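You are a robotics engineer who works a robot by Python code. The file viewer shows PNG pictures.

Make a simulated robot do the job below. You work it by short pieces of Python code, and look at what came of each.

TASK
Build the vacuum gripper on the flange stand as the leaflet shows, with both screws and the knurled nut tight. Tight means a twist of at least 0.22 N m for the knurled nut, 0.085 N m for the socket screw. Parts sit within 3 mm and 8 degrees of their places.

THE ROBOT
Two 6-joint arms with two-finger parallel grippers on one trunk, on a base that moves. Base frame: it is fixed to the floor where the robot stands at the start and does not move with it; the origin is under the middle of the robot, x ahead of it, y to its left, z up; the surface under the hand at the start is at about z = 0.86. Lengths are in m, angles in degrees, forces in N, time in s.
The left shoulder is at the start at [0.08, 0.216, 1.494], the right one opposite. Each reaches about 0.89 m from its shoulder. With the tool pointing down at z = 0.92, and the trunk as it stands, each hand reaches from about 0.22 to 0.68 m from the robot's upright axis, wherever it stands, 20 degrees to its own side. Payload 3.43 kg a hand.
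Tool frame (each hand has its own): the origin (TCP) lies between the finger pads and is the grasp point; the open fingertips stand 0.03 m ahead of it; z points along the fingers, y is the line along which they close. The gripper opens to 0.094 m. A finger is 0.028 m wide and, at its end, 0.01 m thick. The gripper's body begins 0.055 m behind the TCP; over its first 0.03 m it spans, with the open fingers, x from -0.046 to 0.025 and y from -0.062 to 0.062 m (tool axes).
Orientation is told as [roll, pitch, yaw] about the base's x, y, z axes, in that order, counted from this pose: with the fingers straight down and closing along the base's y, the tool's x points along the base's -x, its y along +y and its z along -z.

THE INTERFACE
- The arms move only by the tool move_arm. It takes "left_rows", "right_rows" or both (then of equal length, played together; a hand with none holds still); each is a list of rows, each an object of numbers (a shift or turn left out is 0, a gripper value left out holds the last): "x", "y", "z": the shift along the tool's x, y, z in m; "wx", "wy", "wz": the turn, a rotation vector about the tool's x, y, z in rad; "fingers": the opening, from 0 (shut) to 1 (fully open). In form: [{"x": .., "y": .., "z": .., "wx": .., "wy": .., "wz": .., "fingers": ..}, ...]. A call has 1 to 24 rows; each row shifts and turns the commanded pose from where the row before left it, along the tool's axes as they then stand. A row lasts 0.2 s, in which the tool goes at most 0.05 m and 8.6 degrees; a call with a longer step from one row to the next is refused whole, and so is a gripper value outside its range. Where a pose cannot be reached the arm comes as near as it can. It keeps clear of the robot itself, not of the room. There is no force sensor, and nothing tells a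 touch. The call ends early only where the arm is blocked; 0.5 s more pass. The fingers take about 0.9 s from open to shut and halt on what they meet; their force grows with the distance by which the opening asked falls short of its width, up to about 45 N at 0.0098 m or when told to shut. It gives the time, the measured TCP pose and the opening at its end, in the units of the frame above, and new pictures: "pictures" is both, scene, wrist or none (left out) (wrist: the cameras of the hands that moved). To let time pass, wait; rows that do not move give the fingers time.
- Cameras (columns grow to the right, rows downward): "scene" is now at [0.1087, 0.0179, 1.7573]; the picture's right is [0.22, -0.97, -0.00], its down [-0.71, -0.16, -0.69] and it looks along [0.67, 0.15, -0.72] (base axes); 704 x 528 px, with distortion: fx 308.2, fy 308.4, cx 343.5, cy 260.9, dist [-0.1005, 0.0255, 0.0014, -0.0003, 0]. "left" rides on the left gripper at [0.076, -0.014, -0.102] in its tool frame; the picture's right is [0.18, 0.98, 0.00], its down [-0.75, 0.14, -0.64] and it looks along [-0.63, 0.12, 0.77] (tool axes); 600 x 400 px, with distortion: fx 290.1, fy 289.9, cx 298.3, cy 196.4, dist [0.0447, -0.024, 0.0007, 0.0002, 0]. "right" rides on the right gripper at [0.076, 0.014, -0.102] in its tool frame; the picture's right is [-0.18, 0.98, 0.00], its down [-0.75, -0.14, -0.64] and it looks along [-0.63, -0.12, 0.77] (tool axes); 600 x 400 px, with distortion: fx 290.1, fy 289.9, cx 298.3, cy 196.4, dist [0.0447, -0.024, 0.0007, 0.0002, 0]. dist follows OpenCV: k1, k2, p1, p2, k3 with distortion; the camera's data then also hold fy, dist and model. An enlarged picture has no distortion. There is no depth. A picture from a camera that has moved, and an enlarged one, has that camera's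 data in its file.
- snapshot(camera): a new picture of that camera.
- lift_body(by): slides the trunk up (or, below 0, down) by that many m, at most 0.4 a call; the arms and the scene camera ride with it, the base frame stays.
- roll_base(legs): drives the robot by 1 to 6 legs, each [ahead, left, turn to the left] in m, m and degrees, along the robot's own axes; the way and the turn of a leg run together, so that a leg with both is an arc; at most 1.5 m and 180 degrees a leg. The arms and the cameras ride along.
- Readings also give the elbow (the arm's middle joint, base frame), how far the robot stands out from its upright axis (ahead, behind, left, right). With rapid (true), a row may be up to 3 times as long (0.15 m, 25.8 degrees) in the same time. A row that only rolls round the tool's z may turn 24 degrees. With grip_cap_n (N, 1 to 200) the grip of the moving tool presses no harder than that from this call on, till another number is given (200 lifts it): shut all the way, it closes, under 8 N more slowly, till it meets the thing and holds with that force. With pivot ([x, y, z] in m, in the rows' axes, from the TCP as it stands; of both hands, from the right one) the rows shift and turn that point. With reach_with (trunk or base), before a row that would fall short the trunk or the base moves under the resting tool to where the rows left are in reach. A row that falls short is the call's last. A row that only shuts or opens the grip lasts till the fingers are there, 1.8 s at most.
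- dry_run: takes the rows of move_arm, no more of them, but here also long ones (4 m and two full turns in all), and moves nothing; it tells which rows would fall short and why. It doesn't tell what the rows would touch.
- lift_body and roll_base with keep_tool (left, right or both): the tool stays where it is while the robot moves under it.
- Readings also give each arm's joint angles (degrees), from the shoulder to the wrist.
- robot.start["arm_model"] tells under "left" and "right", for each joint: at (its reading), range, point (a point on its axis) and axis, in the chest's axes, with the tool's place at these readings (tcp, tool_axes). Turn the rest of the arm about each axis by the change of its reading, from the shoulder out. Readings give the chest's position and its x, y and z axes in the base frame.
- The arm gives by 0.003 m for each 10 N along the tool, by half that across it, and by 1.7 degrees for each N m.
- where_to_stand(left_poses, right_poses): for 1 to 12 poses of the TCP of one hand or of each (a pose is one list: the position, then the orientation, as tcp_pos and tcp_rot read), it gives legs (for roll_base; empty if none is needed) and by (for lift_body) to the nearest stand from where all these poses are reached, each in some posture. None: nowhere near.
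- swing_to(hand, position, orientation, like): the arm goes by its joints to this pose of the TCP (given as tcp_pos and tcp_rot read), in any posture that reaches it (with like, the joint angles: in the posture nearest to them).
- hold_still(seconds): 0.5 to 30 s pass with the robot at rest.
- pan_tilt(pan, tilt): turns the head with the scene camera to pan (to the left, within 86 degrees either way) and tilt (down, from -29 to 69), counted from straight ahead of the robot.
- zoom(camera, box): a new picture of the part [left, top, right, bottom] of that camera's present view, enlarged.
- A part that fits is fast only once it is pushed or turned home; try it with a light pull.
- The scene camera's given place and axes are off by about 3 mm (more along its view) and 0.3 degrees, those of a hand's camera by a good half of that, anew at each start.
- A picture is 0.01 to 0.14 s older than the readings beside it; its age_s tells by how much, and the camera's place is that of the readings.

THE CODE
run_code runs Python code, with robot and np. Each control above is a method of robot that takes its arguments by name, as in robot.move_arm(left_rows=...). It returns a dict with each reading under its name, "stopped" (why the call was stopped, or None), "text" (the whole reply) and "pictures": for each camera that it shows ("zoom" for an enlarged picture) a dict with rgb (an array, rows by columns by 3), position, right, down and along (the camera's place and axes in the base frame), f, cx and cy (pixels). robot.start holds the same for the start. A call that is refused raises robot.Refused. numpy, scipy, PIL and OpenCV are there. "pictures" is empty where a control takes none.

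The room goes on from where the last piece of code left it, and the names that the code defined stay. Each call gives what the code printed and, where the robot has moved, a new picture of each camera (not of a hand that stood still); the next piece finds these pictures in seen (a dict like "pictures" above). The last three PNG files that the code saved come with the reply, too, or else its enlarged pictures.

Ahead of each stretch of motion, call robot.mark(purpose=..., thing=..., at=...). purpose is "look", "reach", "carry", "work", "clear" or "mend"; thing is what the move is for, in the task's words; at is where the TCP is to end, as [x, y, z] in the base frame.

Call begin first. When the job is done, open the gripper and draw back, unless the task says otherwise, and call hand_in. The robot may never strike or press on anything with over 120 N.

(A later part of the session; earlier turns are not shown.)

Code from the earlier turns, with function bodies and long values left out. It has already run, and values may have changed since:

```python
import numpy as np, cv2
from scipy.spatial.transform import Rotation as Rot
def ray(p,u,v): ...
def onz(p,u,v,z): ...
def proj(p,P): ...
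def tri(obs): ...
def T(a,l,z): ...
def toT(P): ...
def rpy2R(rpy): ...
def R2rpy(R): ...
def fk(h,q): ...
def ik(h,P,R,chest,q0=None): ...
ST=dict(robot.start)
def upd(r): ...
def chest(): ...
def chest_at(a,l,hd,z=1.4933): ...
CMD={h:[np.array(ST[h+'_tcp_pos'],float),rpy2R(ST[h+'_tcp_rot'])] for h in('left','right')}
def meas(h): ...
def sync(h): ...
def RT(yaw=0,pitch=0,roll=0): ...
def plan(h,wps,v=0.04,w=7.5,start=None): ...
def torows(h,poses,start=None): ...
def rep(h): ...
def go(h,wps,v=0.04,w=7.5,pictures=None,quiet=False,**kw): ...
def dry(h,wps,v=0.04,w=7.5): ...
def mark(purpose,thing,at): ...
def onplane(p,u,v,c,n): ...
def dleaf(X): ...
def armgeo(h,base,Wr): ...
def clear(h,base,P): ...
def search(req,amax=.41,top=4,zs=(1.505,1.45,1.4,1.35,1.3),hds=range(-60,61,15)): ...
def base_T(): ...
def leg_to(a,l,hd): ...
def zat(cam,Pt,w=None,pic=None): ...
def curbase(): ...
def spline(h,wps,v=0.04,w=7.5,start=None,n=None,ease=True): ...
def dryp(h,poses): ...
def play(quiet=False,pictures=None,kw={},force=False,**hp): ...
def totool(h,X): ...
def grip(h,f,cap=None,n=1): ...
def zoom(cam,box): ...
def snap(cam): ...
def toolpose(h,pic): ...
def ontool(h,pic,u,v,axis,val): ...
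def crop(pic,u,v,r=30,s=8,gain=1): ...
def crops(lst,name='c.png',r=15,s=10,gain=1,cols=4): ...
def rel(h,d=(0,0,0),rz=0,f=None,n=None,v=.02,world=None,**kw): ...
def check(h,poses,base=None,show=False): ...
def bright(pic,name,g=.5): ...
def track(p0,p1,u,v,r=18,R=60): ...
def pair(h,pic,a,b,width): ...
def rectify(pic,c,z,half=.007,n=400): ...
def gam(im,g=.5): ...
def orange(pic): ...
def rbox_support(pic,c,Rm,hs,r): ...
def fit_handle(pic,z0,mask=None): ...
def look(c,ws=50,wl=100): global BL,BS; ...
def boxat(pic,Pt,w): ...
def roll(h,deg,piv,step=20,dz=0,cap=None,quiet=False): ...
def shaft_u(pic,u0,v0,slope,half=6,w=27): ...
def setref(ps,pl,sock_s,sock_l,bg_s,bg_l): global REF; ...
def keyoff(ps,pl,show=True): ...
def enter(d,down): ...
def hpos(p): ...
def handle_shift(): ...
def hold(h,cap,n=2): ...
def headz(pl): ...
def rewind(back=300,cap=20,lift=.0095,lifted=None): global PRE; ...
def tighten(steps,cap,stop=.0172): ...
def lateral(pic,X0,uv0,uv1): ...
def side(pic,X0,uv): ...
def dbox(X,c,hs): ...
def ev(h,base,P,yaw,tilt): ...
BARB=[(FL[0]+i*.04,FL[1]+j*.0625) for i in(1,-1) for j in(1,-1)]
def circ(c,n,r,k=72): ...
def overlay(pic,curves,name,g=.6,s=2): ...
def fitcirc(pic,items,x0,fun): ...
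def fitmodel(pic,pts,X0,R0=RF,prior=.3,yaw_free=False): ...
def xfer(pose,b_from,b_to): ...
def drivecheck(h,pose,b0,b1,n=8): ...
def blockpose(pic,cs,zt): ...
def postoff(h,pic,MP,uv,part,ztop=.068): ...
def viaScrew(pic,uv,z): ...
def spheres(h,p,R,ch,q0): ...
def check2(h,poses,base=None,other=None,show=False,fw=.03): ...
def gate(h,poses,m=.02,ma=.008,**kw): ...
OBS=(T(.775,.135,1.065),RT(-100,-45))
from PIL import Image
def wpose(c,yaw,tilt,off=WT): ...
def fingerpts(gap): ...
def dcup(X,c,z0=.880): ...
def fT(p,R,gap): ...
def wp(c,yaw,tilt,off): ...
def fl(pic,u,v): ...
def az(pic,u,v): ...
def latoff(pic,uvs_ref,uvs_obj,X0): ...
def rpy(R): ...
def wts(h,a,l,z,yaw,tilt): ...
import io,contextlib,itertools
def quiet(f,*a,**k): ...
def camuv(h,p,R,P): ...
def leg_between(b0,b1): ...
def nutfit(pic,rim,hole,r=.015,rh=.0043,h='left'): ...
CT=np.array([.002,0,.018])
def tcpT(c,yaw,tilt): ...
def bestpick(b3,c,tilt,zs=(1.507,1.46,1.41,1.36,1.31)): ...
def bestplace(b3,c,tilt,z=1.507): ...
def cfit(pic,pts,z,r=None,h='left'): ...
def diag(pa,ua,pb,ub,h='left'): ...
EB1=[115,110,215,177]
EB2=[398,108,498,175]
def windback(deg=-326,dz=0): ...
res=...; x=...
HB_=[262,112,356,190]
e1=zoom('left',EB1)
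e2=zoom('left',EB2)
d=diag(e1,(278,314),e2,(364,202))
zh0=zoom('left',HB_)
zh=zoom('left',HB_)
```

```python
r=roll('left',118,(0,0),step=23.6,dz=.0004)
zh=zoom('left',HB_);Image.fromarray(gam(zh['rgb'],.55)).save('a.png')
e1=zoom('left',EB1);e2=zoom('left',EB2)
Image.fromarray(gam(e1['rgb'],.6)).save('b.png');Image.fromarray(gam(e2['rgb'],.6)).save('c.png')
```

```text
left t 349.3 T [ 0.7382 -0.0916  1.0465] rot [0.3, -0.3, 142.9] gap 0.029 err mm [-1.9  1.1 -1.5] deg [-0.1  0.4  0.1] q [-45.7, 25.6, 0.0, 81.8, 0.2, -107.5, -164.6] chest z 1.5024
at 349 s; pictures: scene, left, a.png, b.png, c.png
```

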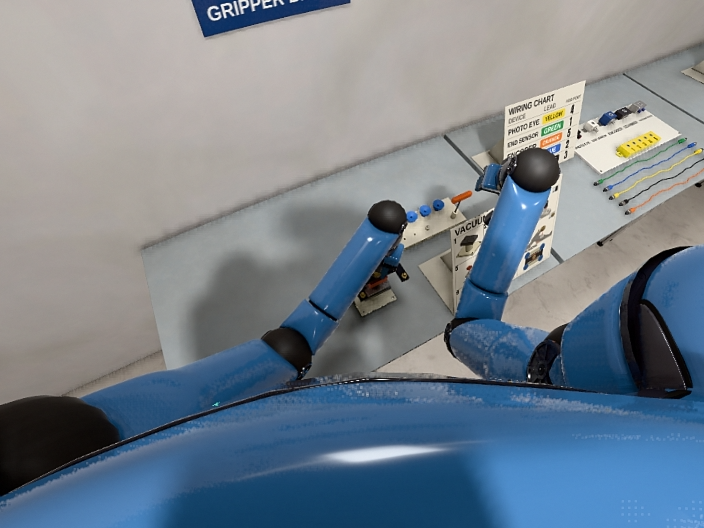

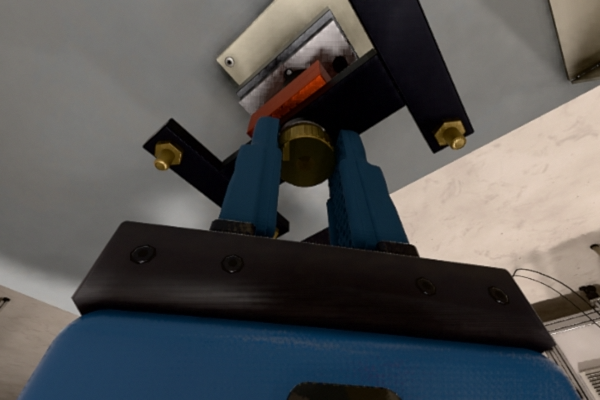

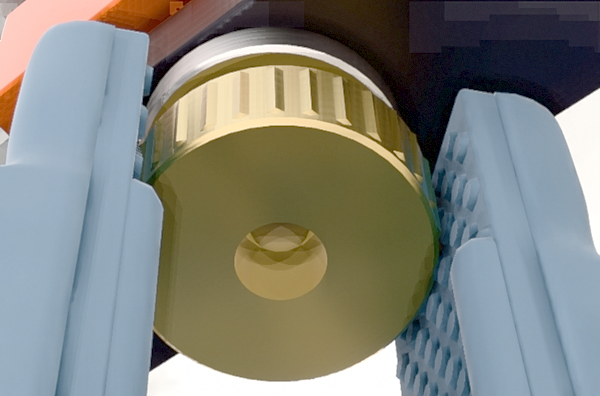

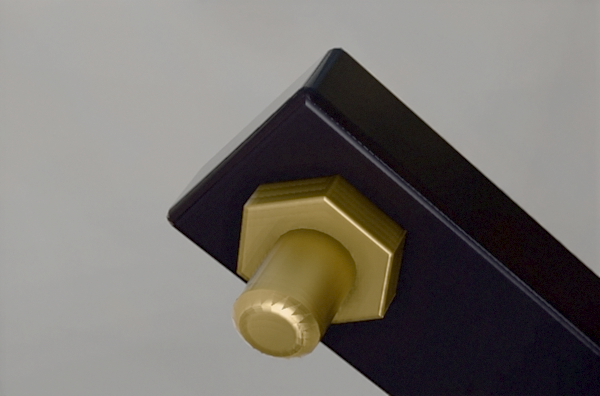

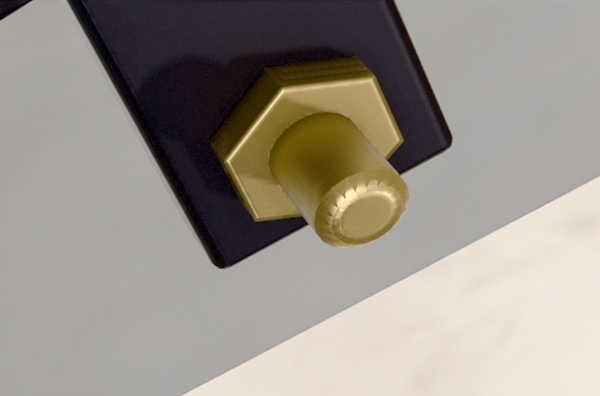

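```python
d=diag(e1,(271,332),e2,(366,217));print('barb plane',d)
x,res=nutfit(zh,[(282,381),(205,366),(365,358),(436,257),(287,117),(200,140),(375,143)],[(234.5,260),(327,262),(281,222.5),(281,300)]);print('nut top',x,res,d[2]-x[2])
for nm,uv,r_ in [('nut top chamfer outer',(287,117),.015),('knurl bottom',(280,66),.015),('washer chamfer outer',(278,44),.014),('washer top',(278,52),.0135),('washer bottom',(276,27),.014)]:
    print(nm,ontool('left',zh,*uv,0,x[0]+r_))
```

```text
barb plane [0.0002 0.0041 0.0225]
nut top [-0.0007  0.004   0.0168] [ 0.02  0.06 -0.1  -0.04  0.08 -0.19  0.02  0.13  0.15  0.16  0.1 ] 0.005684522099814144
nut top chamfer outer [0.0143 0.0015 0.0173]
knurl bottom [0.0143 0.0011 0.0272]
washer chamfer outer [0.0133 0.0012 0.034 ]
washer top [0.0128 0.0013 0.0333]
washer bottom [0.0133 0.0011 0.0378]
at 349 s; pictures: none, as the robot has not moved
```

```python
windback(-330)
grip('left',0,cap=20)
zh0=zoom('left',HB_)
r=roll('left',165,(0,0),step=23.6,dz=.0005)
zh=zoom('left',HB_);Image.fromarray(np.vstack([gam(zh0['rgb'],.55),gam(zh['rgb'],.55)])).save('a.png')
e1=zoom('left',[135,150,235,217]);e2=zoom('left',[408,65,508,132])
Image.fromarray(gam(e1['rgb'],.6)).save('b.png');Image.fromarray(gam(e2['rgb'],.6)).save('c.png')
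```

```text
left t 350.0 T [ 0.7395 -0.0936  1.0475] rot [0.3, -0.3, 142.9] gap 0.0378 err mm [-0.6 -0.8 -0.5] deg [-0.1  0.4  0.1] q [-45.7, 25.7, 0.0, 81.8, 0.2, -107.6, -164.6] chest z 1.5025  
left t 353.5 T [ 0.7395 -0.0922  1.0472] rot [0.0, 0.1, 113.0] gap 0.0378 err mm [-0.6  0.5 -0.8] deg [-0.1 -0.   0.2] q [-45.8, 25.4, 0.0, 82.1, -0.1, -107.4, 165.7] chest z 1.5025  
left t 354.5 T [ 0.7396 -0.0927  1.0472] rot [0.1, 0.1, 112.9] gap 0.0292 err mm [-0.5  0.1 -0.8] deg [-0.1  0.1  0.1] q [-45.8, 25.6, 0.0, 81.8, -0.1, -107.4, 165.6] chest z 1.5025  
left t 356.3 T [ 0.7395 -0.0924  1.0449] rot [-0.2, -0.1, -51.8] gap 0.0293 err mm [-0.7  0.3 -2.6] deg [-0.2  0.1  0.4] q [-45.6, 25.4, 0.0, 82.0, 0.2, -107.2, 0.8] chest z 1.5039
at 356 s; pictures: scene, left, a.png, b.png, c.png
```

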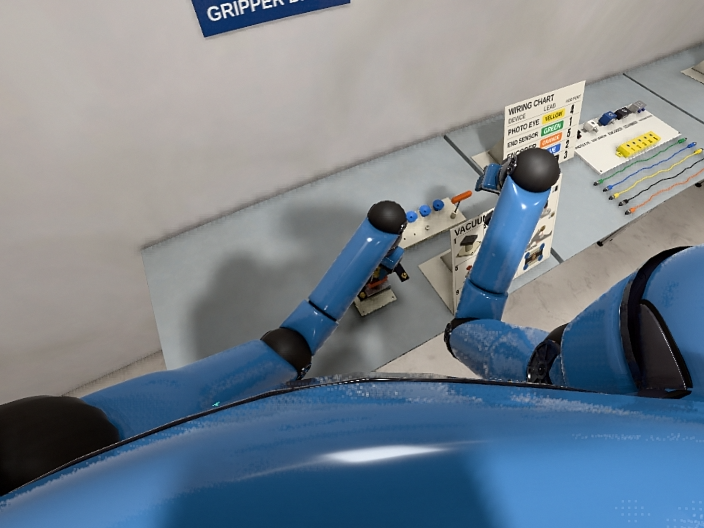

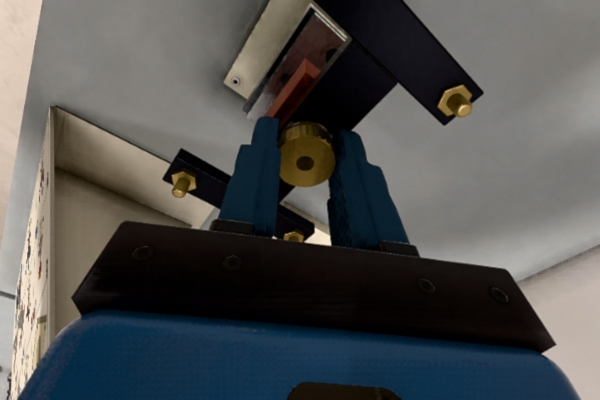

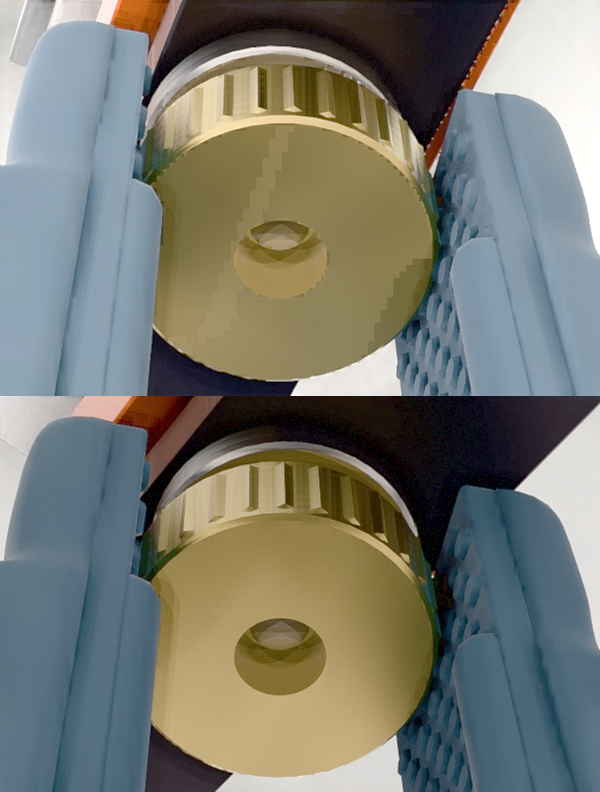

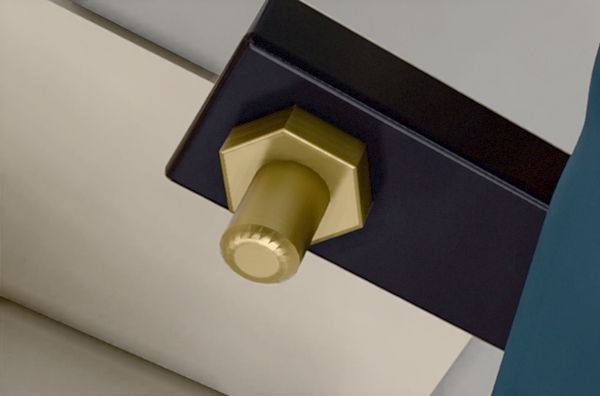

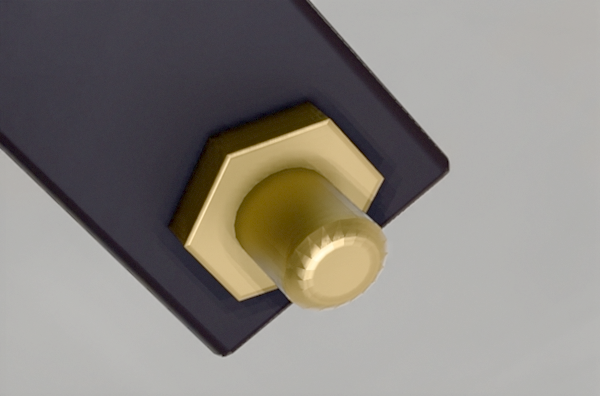

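```python
d=diag(e1,(256,261),e2,(345,267));print('barb plane',d)
x,res=nutfit(zh,[(281,381),(204,366),(364,358),(435,257),(286,117),(199,140),(374,143)],[(234,260),(326,262),(280,222),(280,299.5)]);print('nut top',x,res,d[2]-x[2])
def yawerr(h='left'):
    p,R=meas(h);return np.degrees(Rot.from_matrix(R@CMD[h][1].T).as_rotvec()[2])
print(yawerr(),ST['left_joint angles'])
ZH5=zh;E5=(e1,e2)
```

```text
barb plane [-0.0003  0.0044  0.0223]
nut top [-0.0007  0.0039  0.0168] [ 0.04  0.09 -0.09 -0.05  0.07 -0.2   0.    0.1   0.13  0.2   0.06] 0.005452642653113592
0.39982495937856577 [-45.6, 25.4, 0.0, 82.0, 0.2, -107.2, 0.8]
at 356 s; pictures: none, as the robot has not moved
```

```python
r=roll('left',45,(0,0),step=15);print(yawerr())
zh=zoom('left',HB_);Image.fromarray(np.vstack([gam(ZH5['rgb'],.55),gam(zh['rgb'],.55)])).save('a.png');ZH6=zh
```

```text
left t 357.5 T [ 0.7389 -0.0924  1.0468] rot [-0.1, 0.0, -96.9] gap 0.0275 err mm [-1.3  0.4 -0.7] deg [0.  0.1 0.3] q [-45.7, 25.5, 0.0, 81.7, 0.0, -107.4, -44.3] chest z 1.5039  
0.29999992384557556
at 358 s; pictures: scene, left, a.png
```

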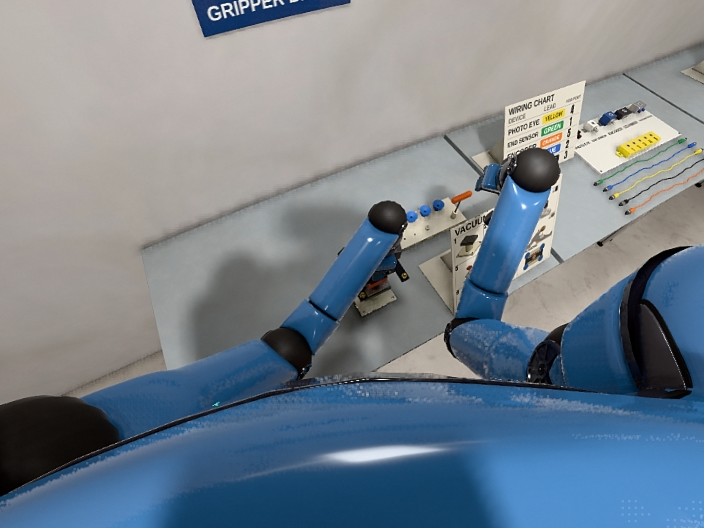

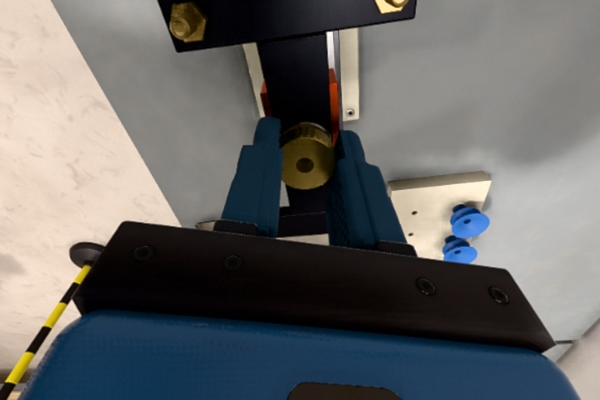

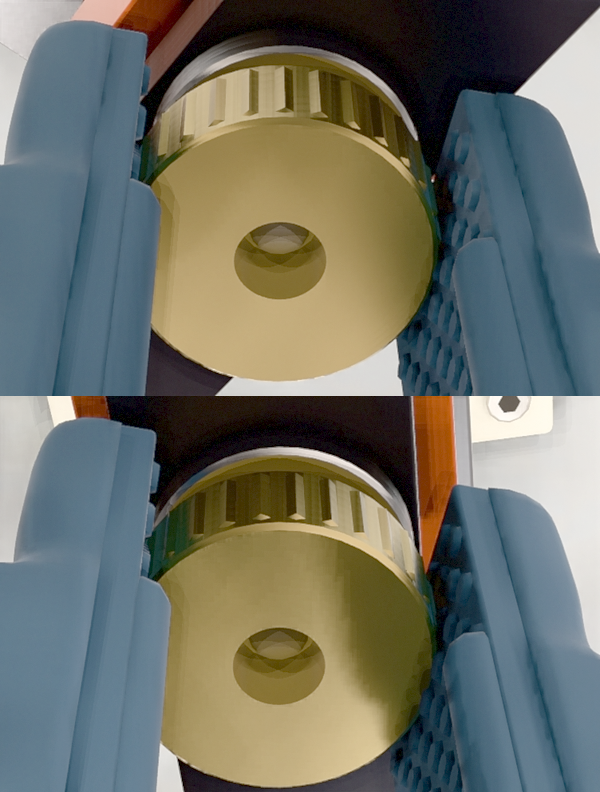

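```python
hold('left',40,2)
zh0=zoom('left',HB_)
r=roll('left',30,(0,0),step=10);print(yawerr())
zh=zoom('left',HB_);Image.fromarray(np.vstack([gam(zh0['rgb'],.55),gam(zh['rgb'],.55)])).save('a.png');ZH7=zh
```

```text
left t 359.0 T [ 0.739  -0.0926  1.0468] rot [-0.1, 0.1, -127.0] gap 0.0275 err mm [-1.1  0.1 -0.7] deg [0.1 0.  0.2] q [-45.8, 25.6, 0.0, 81.6, -0.1, -107.3, -74.2] chest z 1.5039  
0.20008716492344744
at 359 s; pictures: scene, left, a.png
```

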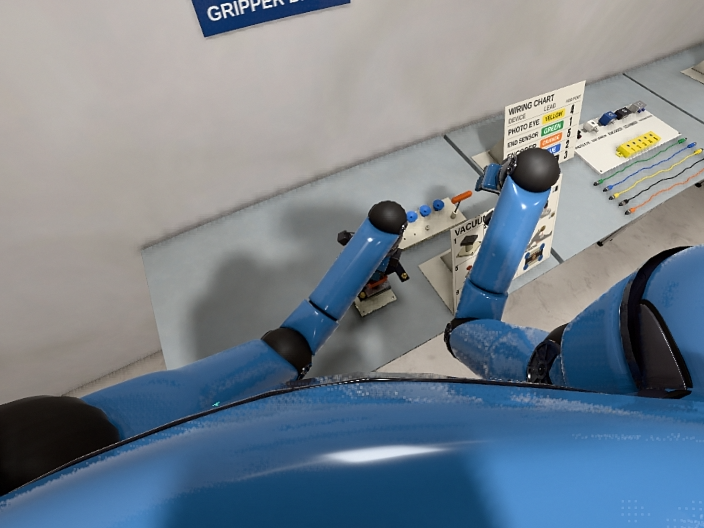

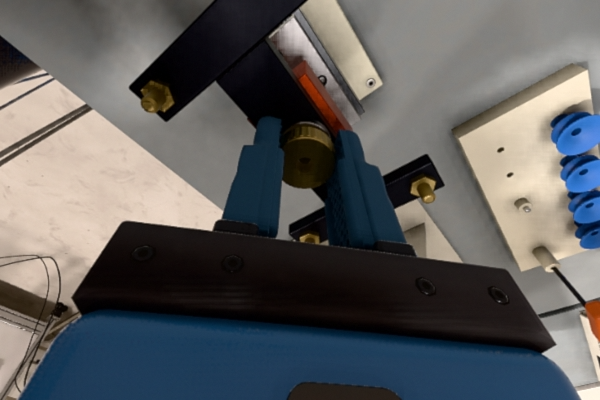

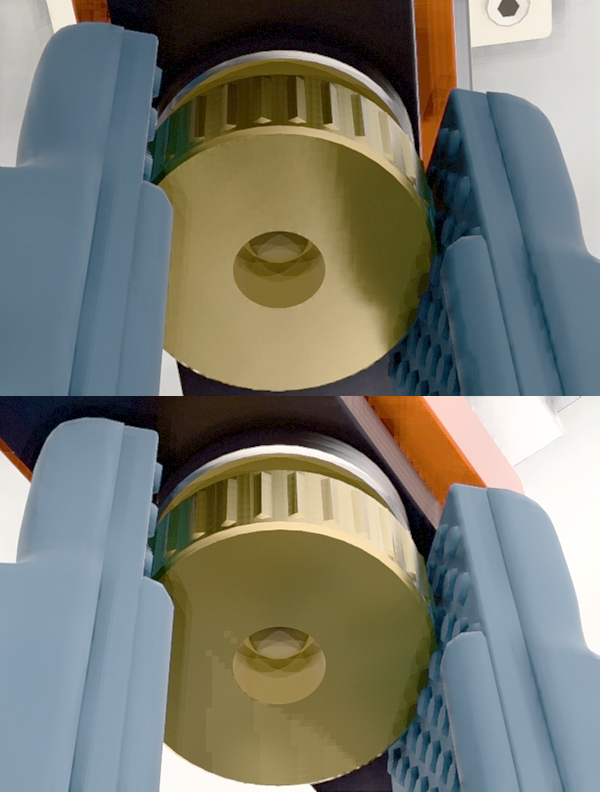

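```python
r=roll('left',45,(0,0),step=15);print(yawerr())
zh=zoom('left',HB_);Image.fromarray(np.vstack([gam(ZH7['rgb'],.55),gam(zh['rgb'],.55)])).save('a.png');ZH8=zh
```

```text
left t 360.7 T [ 0.7389 -0.0929  1.0455] rot [-0.1, 0.0, -171.9] gap 0.0275 err mm [-1.3 -0.1 -2. ] deg [0.1 0.  0.3] q [-45.7, 25.5, 0.0, 81.8, -0.1, -107.3, -119.3] chest z 1.5033  
0.29999992384556196
at 361 s; pictures: scene, left, a.png
```

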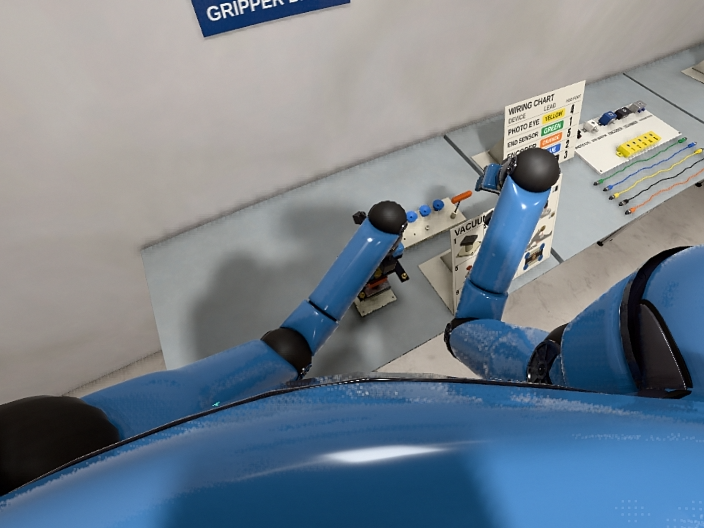

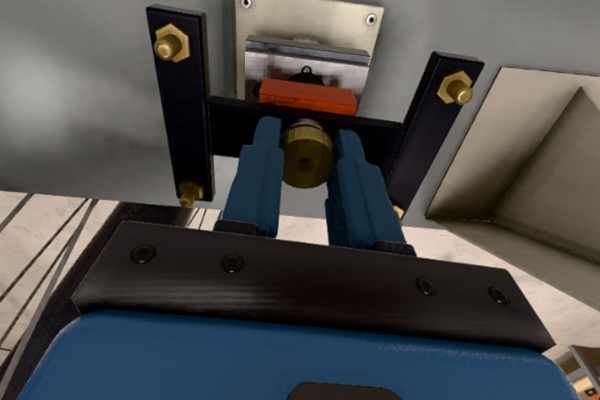

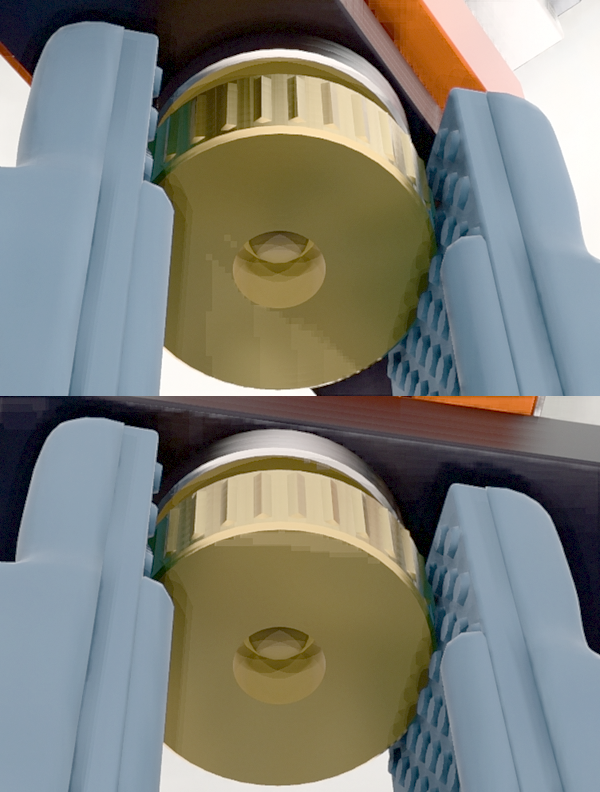

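```python
r=roll('left',45,(0,0),step=15);print(yawerr())
zh=zoom('left',HB_);Image.fromarray(gam(zh['rgb'],.55)).save('a.png');ZH9=zh
e1=zoom('left',EB1);e2=zoom('left',EB2)
Image.fromarray(gam(e1['rgb'],.6)).save('b.png');Image.fromarray(gam(e2['rgb'],.6)).save('c.png')
```

```text
left t 361.6 T [ 0.7393 -0.0935  1.0457] rot [0.0, 0.2, 143.7] gap 0.029 err mm [-0.9 -0.7 -1.8] deg [-0.1 -0.2  0.9] q [-45.7, 25.5, 0.0, 81.9, 0.0, -107.1, -163.6] chest z 1.5034  
0.8999990861400401
at 362 s; pictures: scene, left, a.png, b.png, c.png
```

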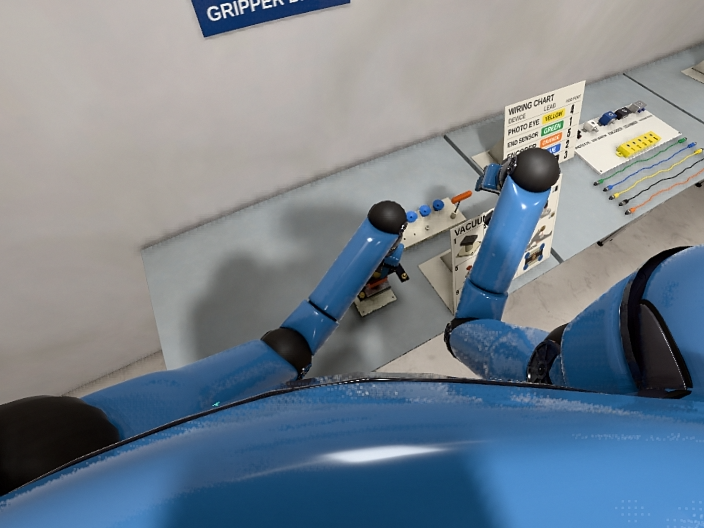

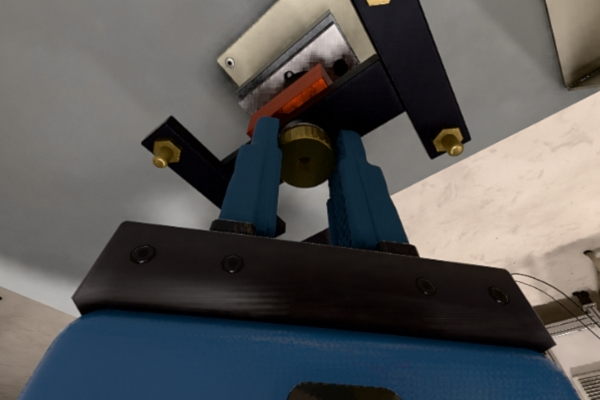

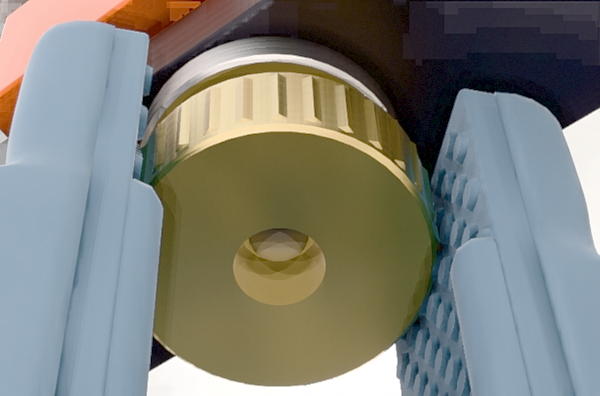

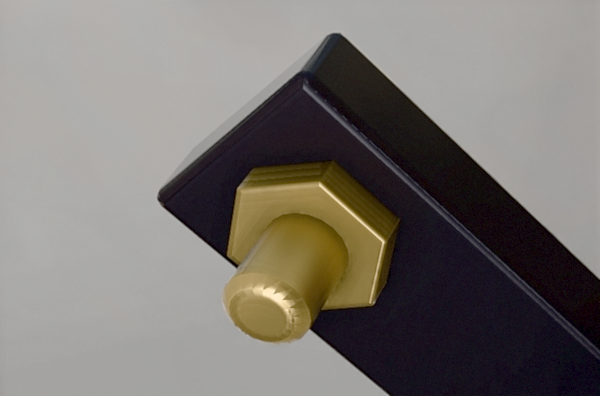

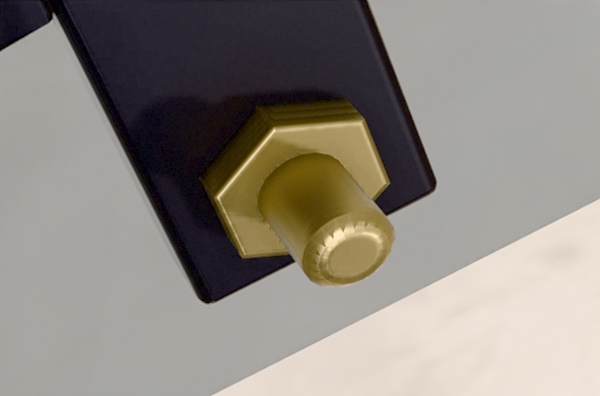

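```python
def dang(pa,ua,pb,ub):
    d=diag(pa,ua,pb,ub);v=ontool('left',pb,*ub,2,d[2])-ontool('left',pa,*ua,2,d[2]);return d,np.degrees(np.arctan2(v[0],v[1]))
print(dang(e1,(261,316),e2,(353,257)))
x,res=nutfit(zh,[(281,386),(204,371),(364,363),(435,262),(286,122),(199,145),(374,148)],[(233,265),(326,267),(280,228),(280,305)]);print('nut top',x)
mark('clear','knurled nut',OBS[0])
grip('left',.45,n=2);print(yawerr())
f1=zoom('left',EB1);f2=zoom('left',EB2)
Image.fromarray(gam(f1['rgb'],.6)).save('b.png');Image.fromarray(gam(f2['rgb'],.6)).save('c.png')
zh=zoom('left',HB_);Image.fromarray(gam(zh['rgb'],.55)).save('a.png')
```

```text
(array([-0.0008,  0.0042,  0.0223]), np.float64(13.290246957096901))
nut top [-0.0009  0.0039  0.0163]
left t 362.7 T [ 0.7404 -0.0928  1.0467] rot [0.0, 0.1, 143.1] gap 0.0419 err mm [ 0.3 -0.1 -0.8] deg [-0.1 -0.1  0.3] q [-45.7, 25.4, 0.0, 82.1, 0.0, -107.4, -164.3] chest z 1.5039  
0.2999999238455778
at 363 s; pictures: scene, left, b.png, c.png, a.png
```

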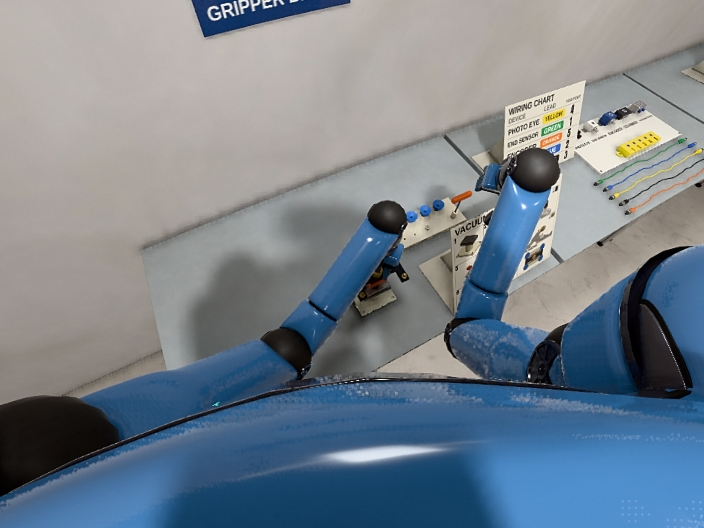

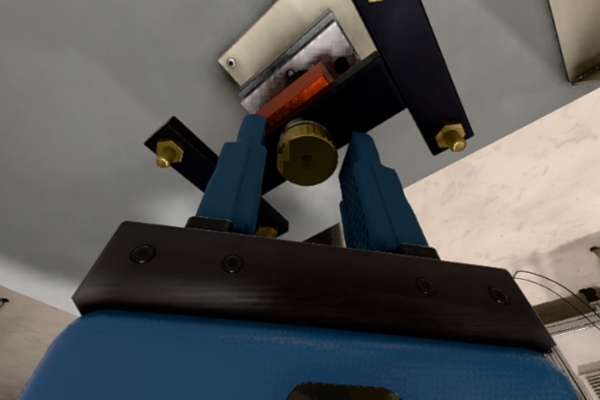

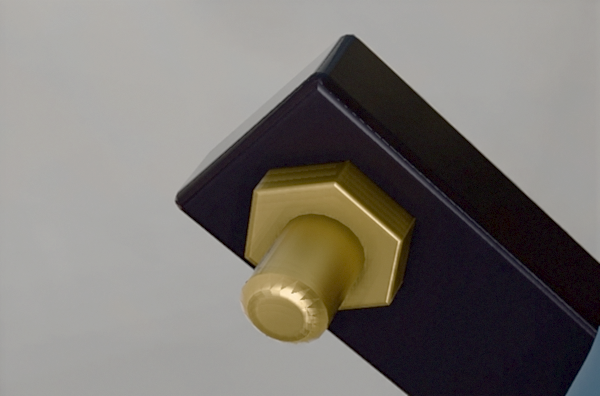

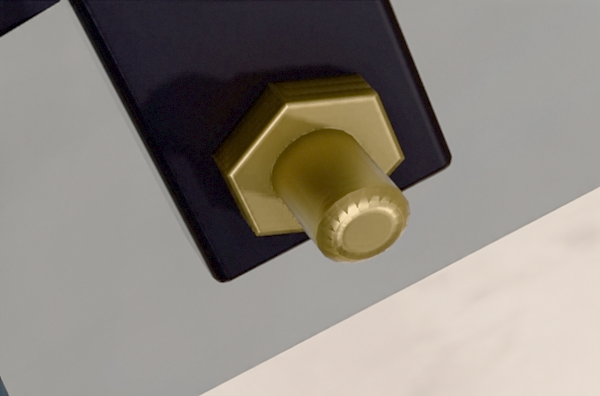

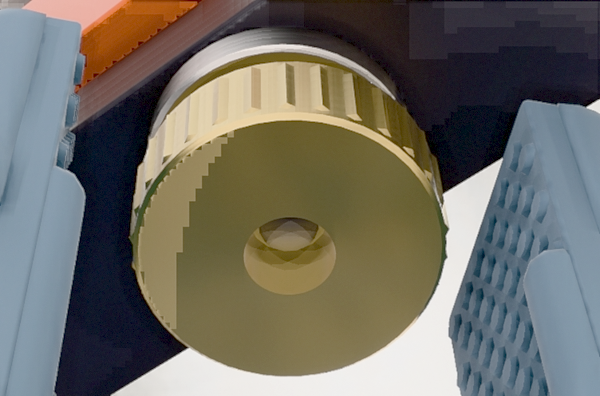

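```python
def nuth(pa,ua,pb,ub,ph,uh):
    d,an=dang(pa,ua,pb,ub);t=ontool('left',ph,*uh,0,d[0]-.0005);return round(d[2]-t[2],5),round(an,2),np.round(d,4),np.round(t,4)
print('stroke3',nuth(e1,(278,314),e2,(364,202),zh,(282,253)))
print('stroke4',nuth(e1,(271,332),e2,(366,217),zh,(281,261)))
print('stroke5 held',nuth(e1,(261,316),e2,(353,257),zh,(279.5,266.5)))
print('stroke5 free',nuth(f1,(280,317),f2,(367,233),zh,(290,256)))
x,res=nutfit(zh,[(290,376),(212,361),(372,355),(445,255),(134,243),(295,112),(208,135),(384,139)],[(244,255),(336,257),(290,217.5),(290,294.5)]);print('nut top',x,res)
for nm,uv,r_ in [('nut top chamfer outer',(295,112),.015),('knurl bottom',(288,61),.015),('washer chamfer outer',(286,44),.014),('washer top',(286,52),.0135),('washer bottom',(284,27),.014)]:
    print(nm,ontool('left',zh,*uv,0,x[0]+r_))
```

```text
stroke3 (np.float64(0.00725), np.float64(15.28), array([0.0009, 0.0042, 0.0241]), array([0.0004, 0.0039, 0.0168]))
stroke4 (np.float64(0.006), np.float64(15.4), array([0.0002, 0.0041, 0.0225]), array([-0.0003,  0.0039,  0.0165]))
stroke5 held (np.float64(0.00534), np.float64(13.29), array([-0.0008,  0.0042,  0.0223]), array([-0.0013,  0.004 ,  0.0169]))
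stroke5 free (np.float64(0.00521), np.float64(14.24), array([-0.0001,  0.0051,  0.0232]), array([-0.0006,  0.0049,  0.018 ]))
nut top [-0.0002  0.0048  0.0172] [-0.04  0.1  -0.01 -0.01 -0.02  0.07 -0.12 -0.1   0.1   0.14  0.17  0.01]
nut top chamfer outer [0.0148 0.0022 0.0176]
knurl bottom [0.0148 0.0018 0.0275]
washer chamfer outer [0.0138 0.0019 0.0333]
washer top [0.0133 0.002  0.0326]
washer bottom [0.0138 0.0018 0.0371]
at 363 s; pictures: none, as the robot has not moved
```

```python
SA=curbase();SBB=(.368,.2,3,1.503)
def cpose(c,yaw,tilt,off=CT):
    R=RT(yaw,-tilt);return T(*c)-R@off,R
PL={3:(SA,-65,35),2:(SA,-55,35),1:(SBB,-70,42),0:(SBB,-60,42)}
for i,(b,y,t) in PL.items():
    print(i,end=' ');check2('right',[(*cpose((*BARB[i],z),y,t),None) for z in (1.042,1.07)],base=b,other=OBS)
res=[]
for a,l,z,yaw,tilt in itertools.product((.84,.88,.92),(.10,.14,.18),(1.08,1.11,1.14),(-110,-120,-130),(25,35,45)):
    p,R=T(a,l,z),RT(yaw,-tilt);uv=np.array([camuv('left',p,R,T(*b,1.03))[:2] for b in BARB]);c=camuv('left',p,R,T(0,0,0))[2]
    ok=all((30<v<105 and 60<u<540) or (235<u<372 and 30<v<215) for u,v in uv)
    if not ok: continue
    es=[ev('left',b,(a,l,z),yaw,tilt) for b in (SA,SBB)]
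    if any(e is None for e in es) or max(e[1] for e in es)>110 or max(e[2] for e in es)>.665: continue
    cl=min(quiet(check2,'left',[(p,R,None)],base=b,other=cpose((*BARB[i],1.06),y,t))[0,3] for i,(b,y,t) in PL.items())
    cl2=min(quiet(check2,'right',[(*cpose((*BARB[i],1.06),y,t),None)],base=b,other=(p,R))[0,3] for i,(b,y,t) in PL.items())
    res.append((min(cl,cl2),a,l,z,yaw,tilt,*np.round(c,2),max(e[1] for e in es),max(e[2] for e in es)))
print(len(res))
for x in sorted(res,key=lambda x:-x[8])[:30]: print([float(round(y,3)) for y in x])
```

```text
3 right 2 leaf 0.116@0 asm 0.059@0 key 0.355 arm 0.132@0 low 1.077 j6 99@1 err 0.0000 j1 -20..-20 j4max 129 j7 55..58
2 right 2 leaf 0.224@0 asm 0.076@0 key 0.454 arm 0.067@0 low 1.077 j6 107@1 err 0.0000 j1 -45..-45 j4max 128 j7 66..70
1 right 2 leaf 0.116@0 asm 0.035@0 key 0.337 arm 0.109@0 low 1.060 j6 95@1 err 0.0000 j1 4..4 j4max 126 j7 59..62
0 right 2 leaf 0.230@0 asm 0.061@0 key 0.440 arm 0.002@0 low 1.060 j6 104@1 err 0.0000 j1 -21..-21 j4max 126 j7 69..73
0
at 363 s; pictures: none, as the robot has not moved
```

```python
res=[];why={}
for a,l,z,yaw,tilt in itertools.product((.84,.88,.92),(.10,.15,.20),(1.04,1.07,1.10,1.13),(-100,-112,-124),(25,35,45,55)):
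    p,R=T(a,l,z),RT(yaw,-tilt);uv=np.array([camuv('left',p,R,T(*b,1.03))[:2] for b in BARB]);c=camuv('left',p,R,T(0,0,0))[2]
    vis=[bool((20<v<100 and 60<u<540) or (215<u<400 and 20<v<215)) for u,v in uv]
    es=[ev('left',b,(a,l,z),yaw,tilt) for b in (SA,SBB)]
    k='vis' if not all(vis) else 'none' if any(e is None for e in es) else 'j6' if max(e[1] for e in es)>111 else 'r' if max(e[2] for e in es)>.668 else 'ok'
    why[k]=why.get(k,0)+1
    if k!='ok': continue
    cl2=min(quiet(check2,'right',[(*cpose((*BARB[i],1.06),y,t),None)],base=b,other=(p,R))[0,3] for i,(b,y,t) in PL.items())
    res.append((cl2,a,l,z,yaw,tilt,*np.round(c,2),max(e[1] for e in es),max(e[2] for e in es),*uv[:,0].round(),uv[:,1].max()))
print(why)
for x in sorted(res,key=lambda x:-x[8])[:30]: print([float(round(y,3)) for y in x])
```

```text
{'vis': 306, 'ok': 22, 'j6': 103, 'none': 1}
[0.0, 0.84, 0.1, 1.13, -100.0, 55.0, 0.85, 0.23, 1.13, 99.708, 0.526, 256.0, 277.0, 169.0, 217.0, 95.316]
[0.01, 0.84, 0.1, 1.13, -112.0, 55.0, 0.87, 0.22, 1.13, 108.254, 0.557, 289.0, 318.0, 212.0, 262.0, 102.403]
[0.039, 0.84, 0.15, 1.13, -100.0, 55.0, 0.85, 0.28, 1.13, 105.925, 0.513, 266.0, 281.0, 193.0, 229.0, 104.735]
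[0.021, 0.88, 0.1, 1.13, -100.0, 55.0, 0.89, 0.23, 1.13, 100.183, 0.559, 212.0, 247.0, 126.0, 188.0, 91.186]
[0.028, 0.88, 0.1, 1.13, -112.0, 55.0, 0.91, 0.22, 1.13, 108.428, 0.591, 249.0, 289.0, 178.0, 237.0, 100.011]
[0.055, 0.88, 0.15, 1.13, -100.0, 55.0, 0.89, 0.28, 1.13, 105.953, 0.548, 229.0, 255.0, 157.0, 203.0, 101.037]
[0.055, 0.92, 0.1, 1.13, -100.0, 55.0, 0.93, 0.23, 1.13, 100.077, 0.593, 169.0, 217.0, 84.0, 159.0, 87.103]
[0.06, 0.92, 0.1, 1.13, -112.0, 55.0, 0.95, 0.22, 1.13, 108.041, 0.625, 212.0, 262.0, 146.0, 212.0, 97.743]
[0.083, 0.92, 0.15, 1.13, -100.0, 55.0, 0.93, 0.28, 1.13, 105.485, 0.582, 193.0, 229.0, 121.0, 177.0, 97.376]
[0.117, 0.92, 0.2, 1.13, -100.0, 55.0, 0.93, 0.33, 1.13, 110.929, 0.576, 210.0, 238.0, 148.0, 192.0, 105.523]
[0.026, 0.84, 0.1, 1.1, -112.0, 55.0, 0.87, 0.22, 1.1, 105.503, 0.571, 284.0, 314.0, 208.0, 259.0, 125.144]
[0.037, 0.84, 0.15, 1.1, -100.0, 55.0, 0.85, 0.28, 1.1, 103.019, 0.529, 262.0, 279.0, 189.0, 226.0, 125.05]
[0.037, 0.88, 0.1, 1.1, -112.0, 55.0, 0.91, 0.22, 1.1, 105.733, 0.604, 245.0, 286.0, 174.0, 234.0, 122.166]
[0.097, 0.92, 0.15, 1.1, -112.0, 55.0, 0.95, 0.27, 1.1, 110.688, 0.627, 233.0, 272.0, 175.0, 227.0, 126.38]
[0.054, 0.84, 0.15, 1.07, -112.0, 45.0, 0.87, 0.27, 1.09, 110.224, 0.558, 290.0, 313.0, 226.0, 264.0, 186.914]
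[0.039, 0.84, 0.1, 1.07, -124.0, 55.0, 0.9, 0.21, 1.07, 110.817, 0.616, 312.0, 352.0, 244.0, 299.0, 153.358]
[0.051, 0.84, 0.15, 1.07, -112.0, 55.0, 0.87, 0.27, 1.07, 108.783, 0.575, 295.0, 318.0, 230.0, 269.0, 151.827]
[0.062, 0.88, 0.1, 1.07, -124.0, 55.0, 0.94, 0.21, 1.07, 110.68, 0.649, 276.0, 324.0, 216.0, 275.0, 150.392]
[0.06, 0.84, 0.1, 1.04, -124.0, 45.0, 0.9, 0.21, 1.06, 108.39, 0.613, 303.0, 343.0, 236.0, 291.0, 207.951]
[0.072, 0.84, 0.15, 1.04, -112.0, 45.0, 0.87, 0.27, 1.06, 106.624, 0.574, 287.0, 310.0, 222.0, 262.0, 206.356]
[0.058, 0.84, 0.1, 1.04, -124.0, 55.0, 0.9, 0.21, 1.04, 107.869, 0.632, 307.0, 348.0, 240.0, 296.0, 175.966]
[0.068, 0.84, 0.15, 1.04, -112.0, 55.0, 0.87, 0.27, 1.04, 105.86, 0.592, 291.0, 315.0, 226.0, 267.0, 171.575]
at 363 s; pictures: none, as the robot has not moved
```

```python
OBS2=(T(.92,.14,1.135),RT(-103,-60))
print([np.round(ev('left',b,(.92,.14,1.135),-103,60),3) for b in (SA,SBB)],[np.round(camuv('left',*OBS2,T(*b,1.04))[:2]) for b in BARB])
zs=zat('scene',(.90,-.37,.90),w=110);Image.fromarray(zs['rgb']).save('a.png')
CU=[(.9036,-.287),(.9027,-.3425),(.9018,-.398),(.901,-.4535)]
print([np.round(proj(zs,T(*c,.910))) for c in CU])
p,R=CMD['left']
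wl=[dict(p=p+np.array([0,0,.026]),R=RT(-212,0)),dict(p=T(.79,-.03,1.082),R=RT(-165,-8),f=.8),dict(p=T(.86,.06,1.10),R=RT(-125,-32),f=.8),dict(p=OBS2[0],R=OBS2[1],f=.8)]
pc,Rc=cpose((*CU[0],.910),-85,35)
pre=pc+np.array([0,0,.035])
wr=[dict(p=T(.81,-.335,1.19),R=RT(-58,-35),f=.55),dict(p=T(.885,-.29,1.07),R=RT(-78,-35),f=.55),dict(p=pre,R=Rc,f=.55)]
pl=spline('left',wl,v=.04,w=8.2);N=len(pl);pr=spline('right',wr,n=N);print(N,len(pr))
check2('left',pl);check2('right',pr,other=OBS2)
print([round(quiet(check2,'right',[a],other=b[:2])[0,3],3) for a,b in zip(pr,pl)])
for x in pl[:8]: print(np.round(toT(x[0]),3),end=' ')
print(robot.dry_run(left_rows=torows('left',pl))['text'][:300],robot.dry_run(right_rows=torows('right',pr))['text'][:300])
```

```text
[array([  0.418, 105.246,   0.509,   0.644]), array([ 0.418, 97.038,  0.597,  0.644])] [array([199.,  51.]), array([240.,  81.]), array([127.,  41.]), array([188.,  74.])]
[array([217., 310.]), array([304., 272.]), array([390., 235.]), array([473., 198.])]
19 19
left 19 leaf 0.119@2 asm 0.085@0 key 0.328 arm 0.116@2 low 1.095 j6 115@7 err 0.0089 j1 -46..13 j4max 99 j7 -160..-75
right 19 leaf 0.085@9 asm 0.059@18 key 0.165 arm 0.223@18 low 0.980 j6 105@0 err 0.0000 j1 -7..23 j4max 125 j7 3..79
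[np.float64(0.111), np.float64(0.091), np.float64(0.074), np.float64(0.066), np.float64(0.065), np.float64(0.068), np.float64(0.07), np.float64(0.07), np.float64(0.074), np.float64(0.082), np.float64(0.095), np.float64(0.109), np.float64(0.117), np.float64(0.132), np.float64(0.15), np.float64(0.174), np.float64(0.191), np.float64(0.21), np.float64(0.223)]
[ 0.74  -0.093  1.057] [ 0.74  -0.093  1.07 ] [ 0.741 -0.092  1.075] [ 0.745 -0.087  1.077] [ 0.753 -0.077  1.078] [ 0.763 -0.064  1.079] [ 0.774 -0.05   1.08 ] [ 0.785 -0.036  1.081] left hand would fall short: row 7, 8 (row 7: joint 5 at its end (1 is at the shoulder); short by 0.007 m and 3.0 degrees; another posture of the arm reaches the last pose; with reach_with the robot looks for a place from which the rows are in reach) right hand would fall short: row 10, 11, 12, 13, 14, 15, 16, 17, 18, 19 (row 10: the arm would meet the other arm; short by 0.02 m and 3.0 degrees; no clear posture reaches the last pose from here; it does with the base 0.071 m ahead and 0.071 to the left and the trunk moved by -0.15; it does with t
at 363 s; pictures: scene, a.png
```

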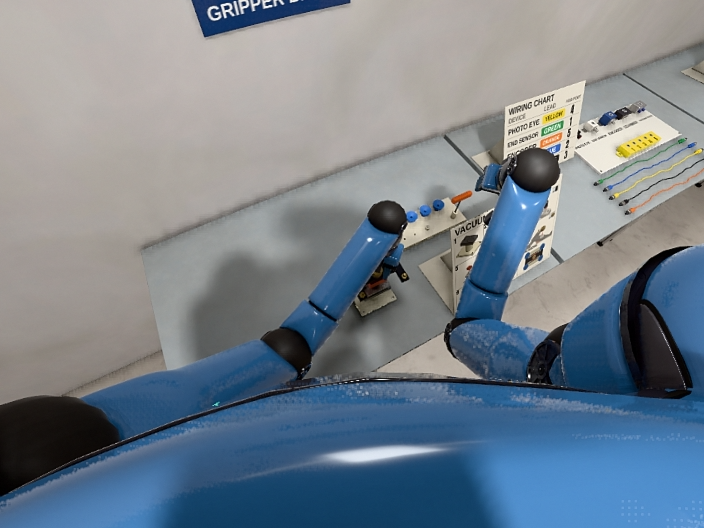

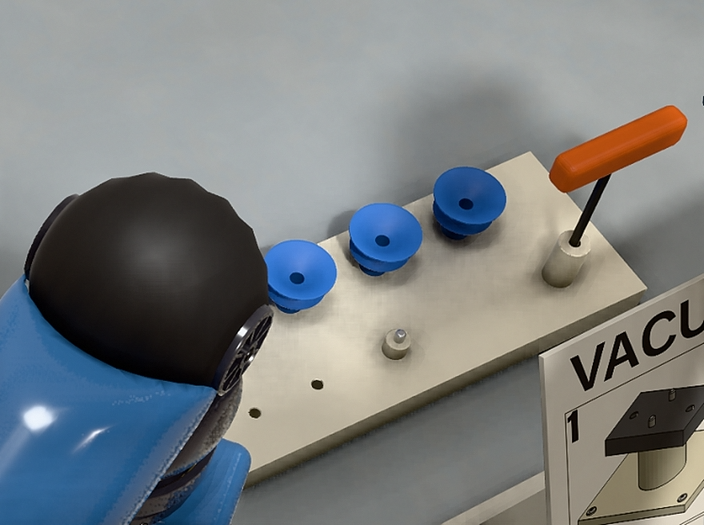

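```python
wl=[dict(p=p+np.array([0,0,.024]),R=RT(-212,0)),dict(p=T(.80,-.035,1.072),R=RT(-150,0),f=.8),dict(p=T(.86,.04,1.08),R=RT(-108,-17),f=.8),dict(p=OBS2[0],R=OBS2[1],f=.8)]
pl=spline('left',wl,v=.04,w=8.2);N=len(pl)
pr=[(*CMD['right'],None)]*4+spline('right',wr,n=N-4);print(N,len(pr))
check2('left',pl);check2('right',pr,other=OBS2)
print([float(round(quiet(check2,'right',[a],other=b[:2])[0,3],3)) for a,b in zip(pr,pl)])
print(robot.dry_run(left_rows=torows('left',pl),right_rows=torows('right',pr))['text'][:500])
```

```text
22 22
left 22 leaf 0.118@2 asm 0.084@0 key 0.327 arm 0.115@2 low 1.095 j6 113@9 err 0.0000 j1 -46..13 j4max 102 j7 -160..-64
right 22 leaf 0.085@12 asm 0.059@21 key 0.165 arm 0.223@21 low 0.980 j6 106@0 err 0.0000 j1 -7..25 j4max 126 j7 0..79
[0.12, 0.116, 0.115, 0.119, 0.117, 0.112, 0.105, 0.095, 0.088, 0.082, 0.08, 0.084, 0.093, 0.102, 0.118, 0.14, 0.153, 0.163, 0.181, 0.199, 0.213, 0.223]
every row is in reach
at 363 s; pictures: scene
```

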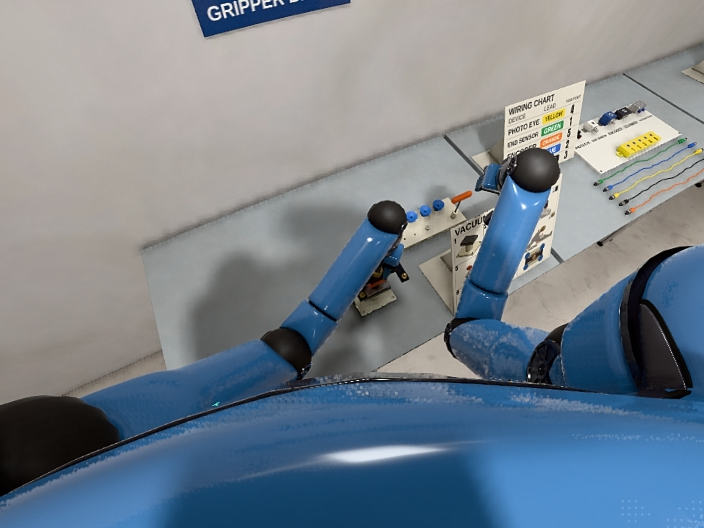

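```python
mark('reach','blue cup',pc)
r=play(left=pl,right=pr,force=True,pictures='both')
zr=zat('right',(*CU[0],.90),w=170);Image.fromarray(gam(zr['rgb'],.7)).save('a.png')
zl=zat('left',(.739,-.092,1.02),w=150);Image.fromarray(gam(zl['rgb'][::-1,::-1],.7)).save('b.png')
```

```text
left t 368.1 T [0.9188 0.1411 1.1355] rot [-0.4, -60.0, -90.0] gap 0.0752 err mm [-1.2  1.1  0.5] deg [ 0.   0.2 -0.1] q [12.9, 13.7, 0.0, 97.1, 63.2, -105.4, -74.4] chest z 1.5039  
right t 368.1 T [ 0.903  -0.2773  0.9626] rot [-0.1, -34.7, -72.2] gap 0.0515 err mm [0.2 1.1 1.7] deg [ 0.3  0.2 -0.1] q [-6.3, 29.5, 0.0, 53.5, -34.2, -73.9, 78.8] chest z 1.5039
at 368 s; pictures: scene, right, left, a.png, b.png
```

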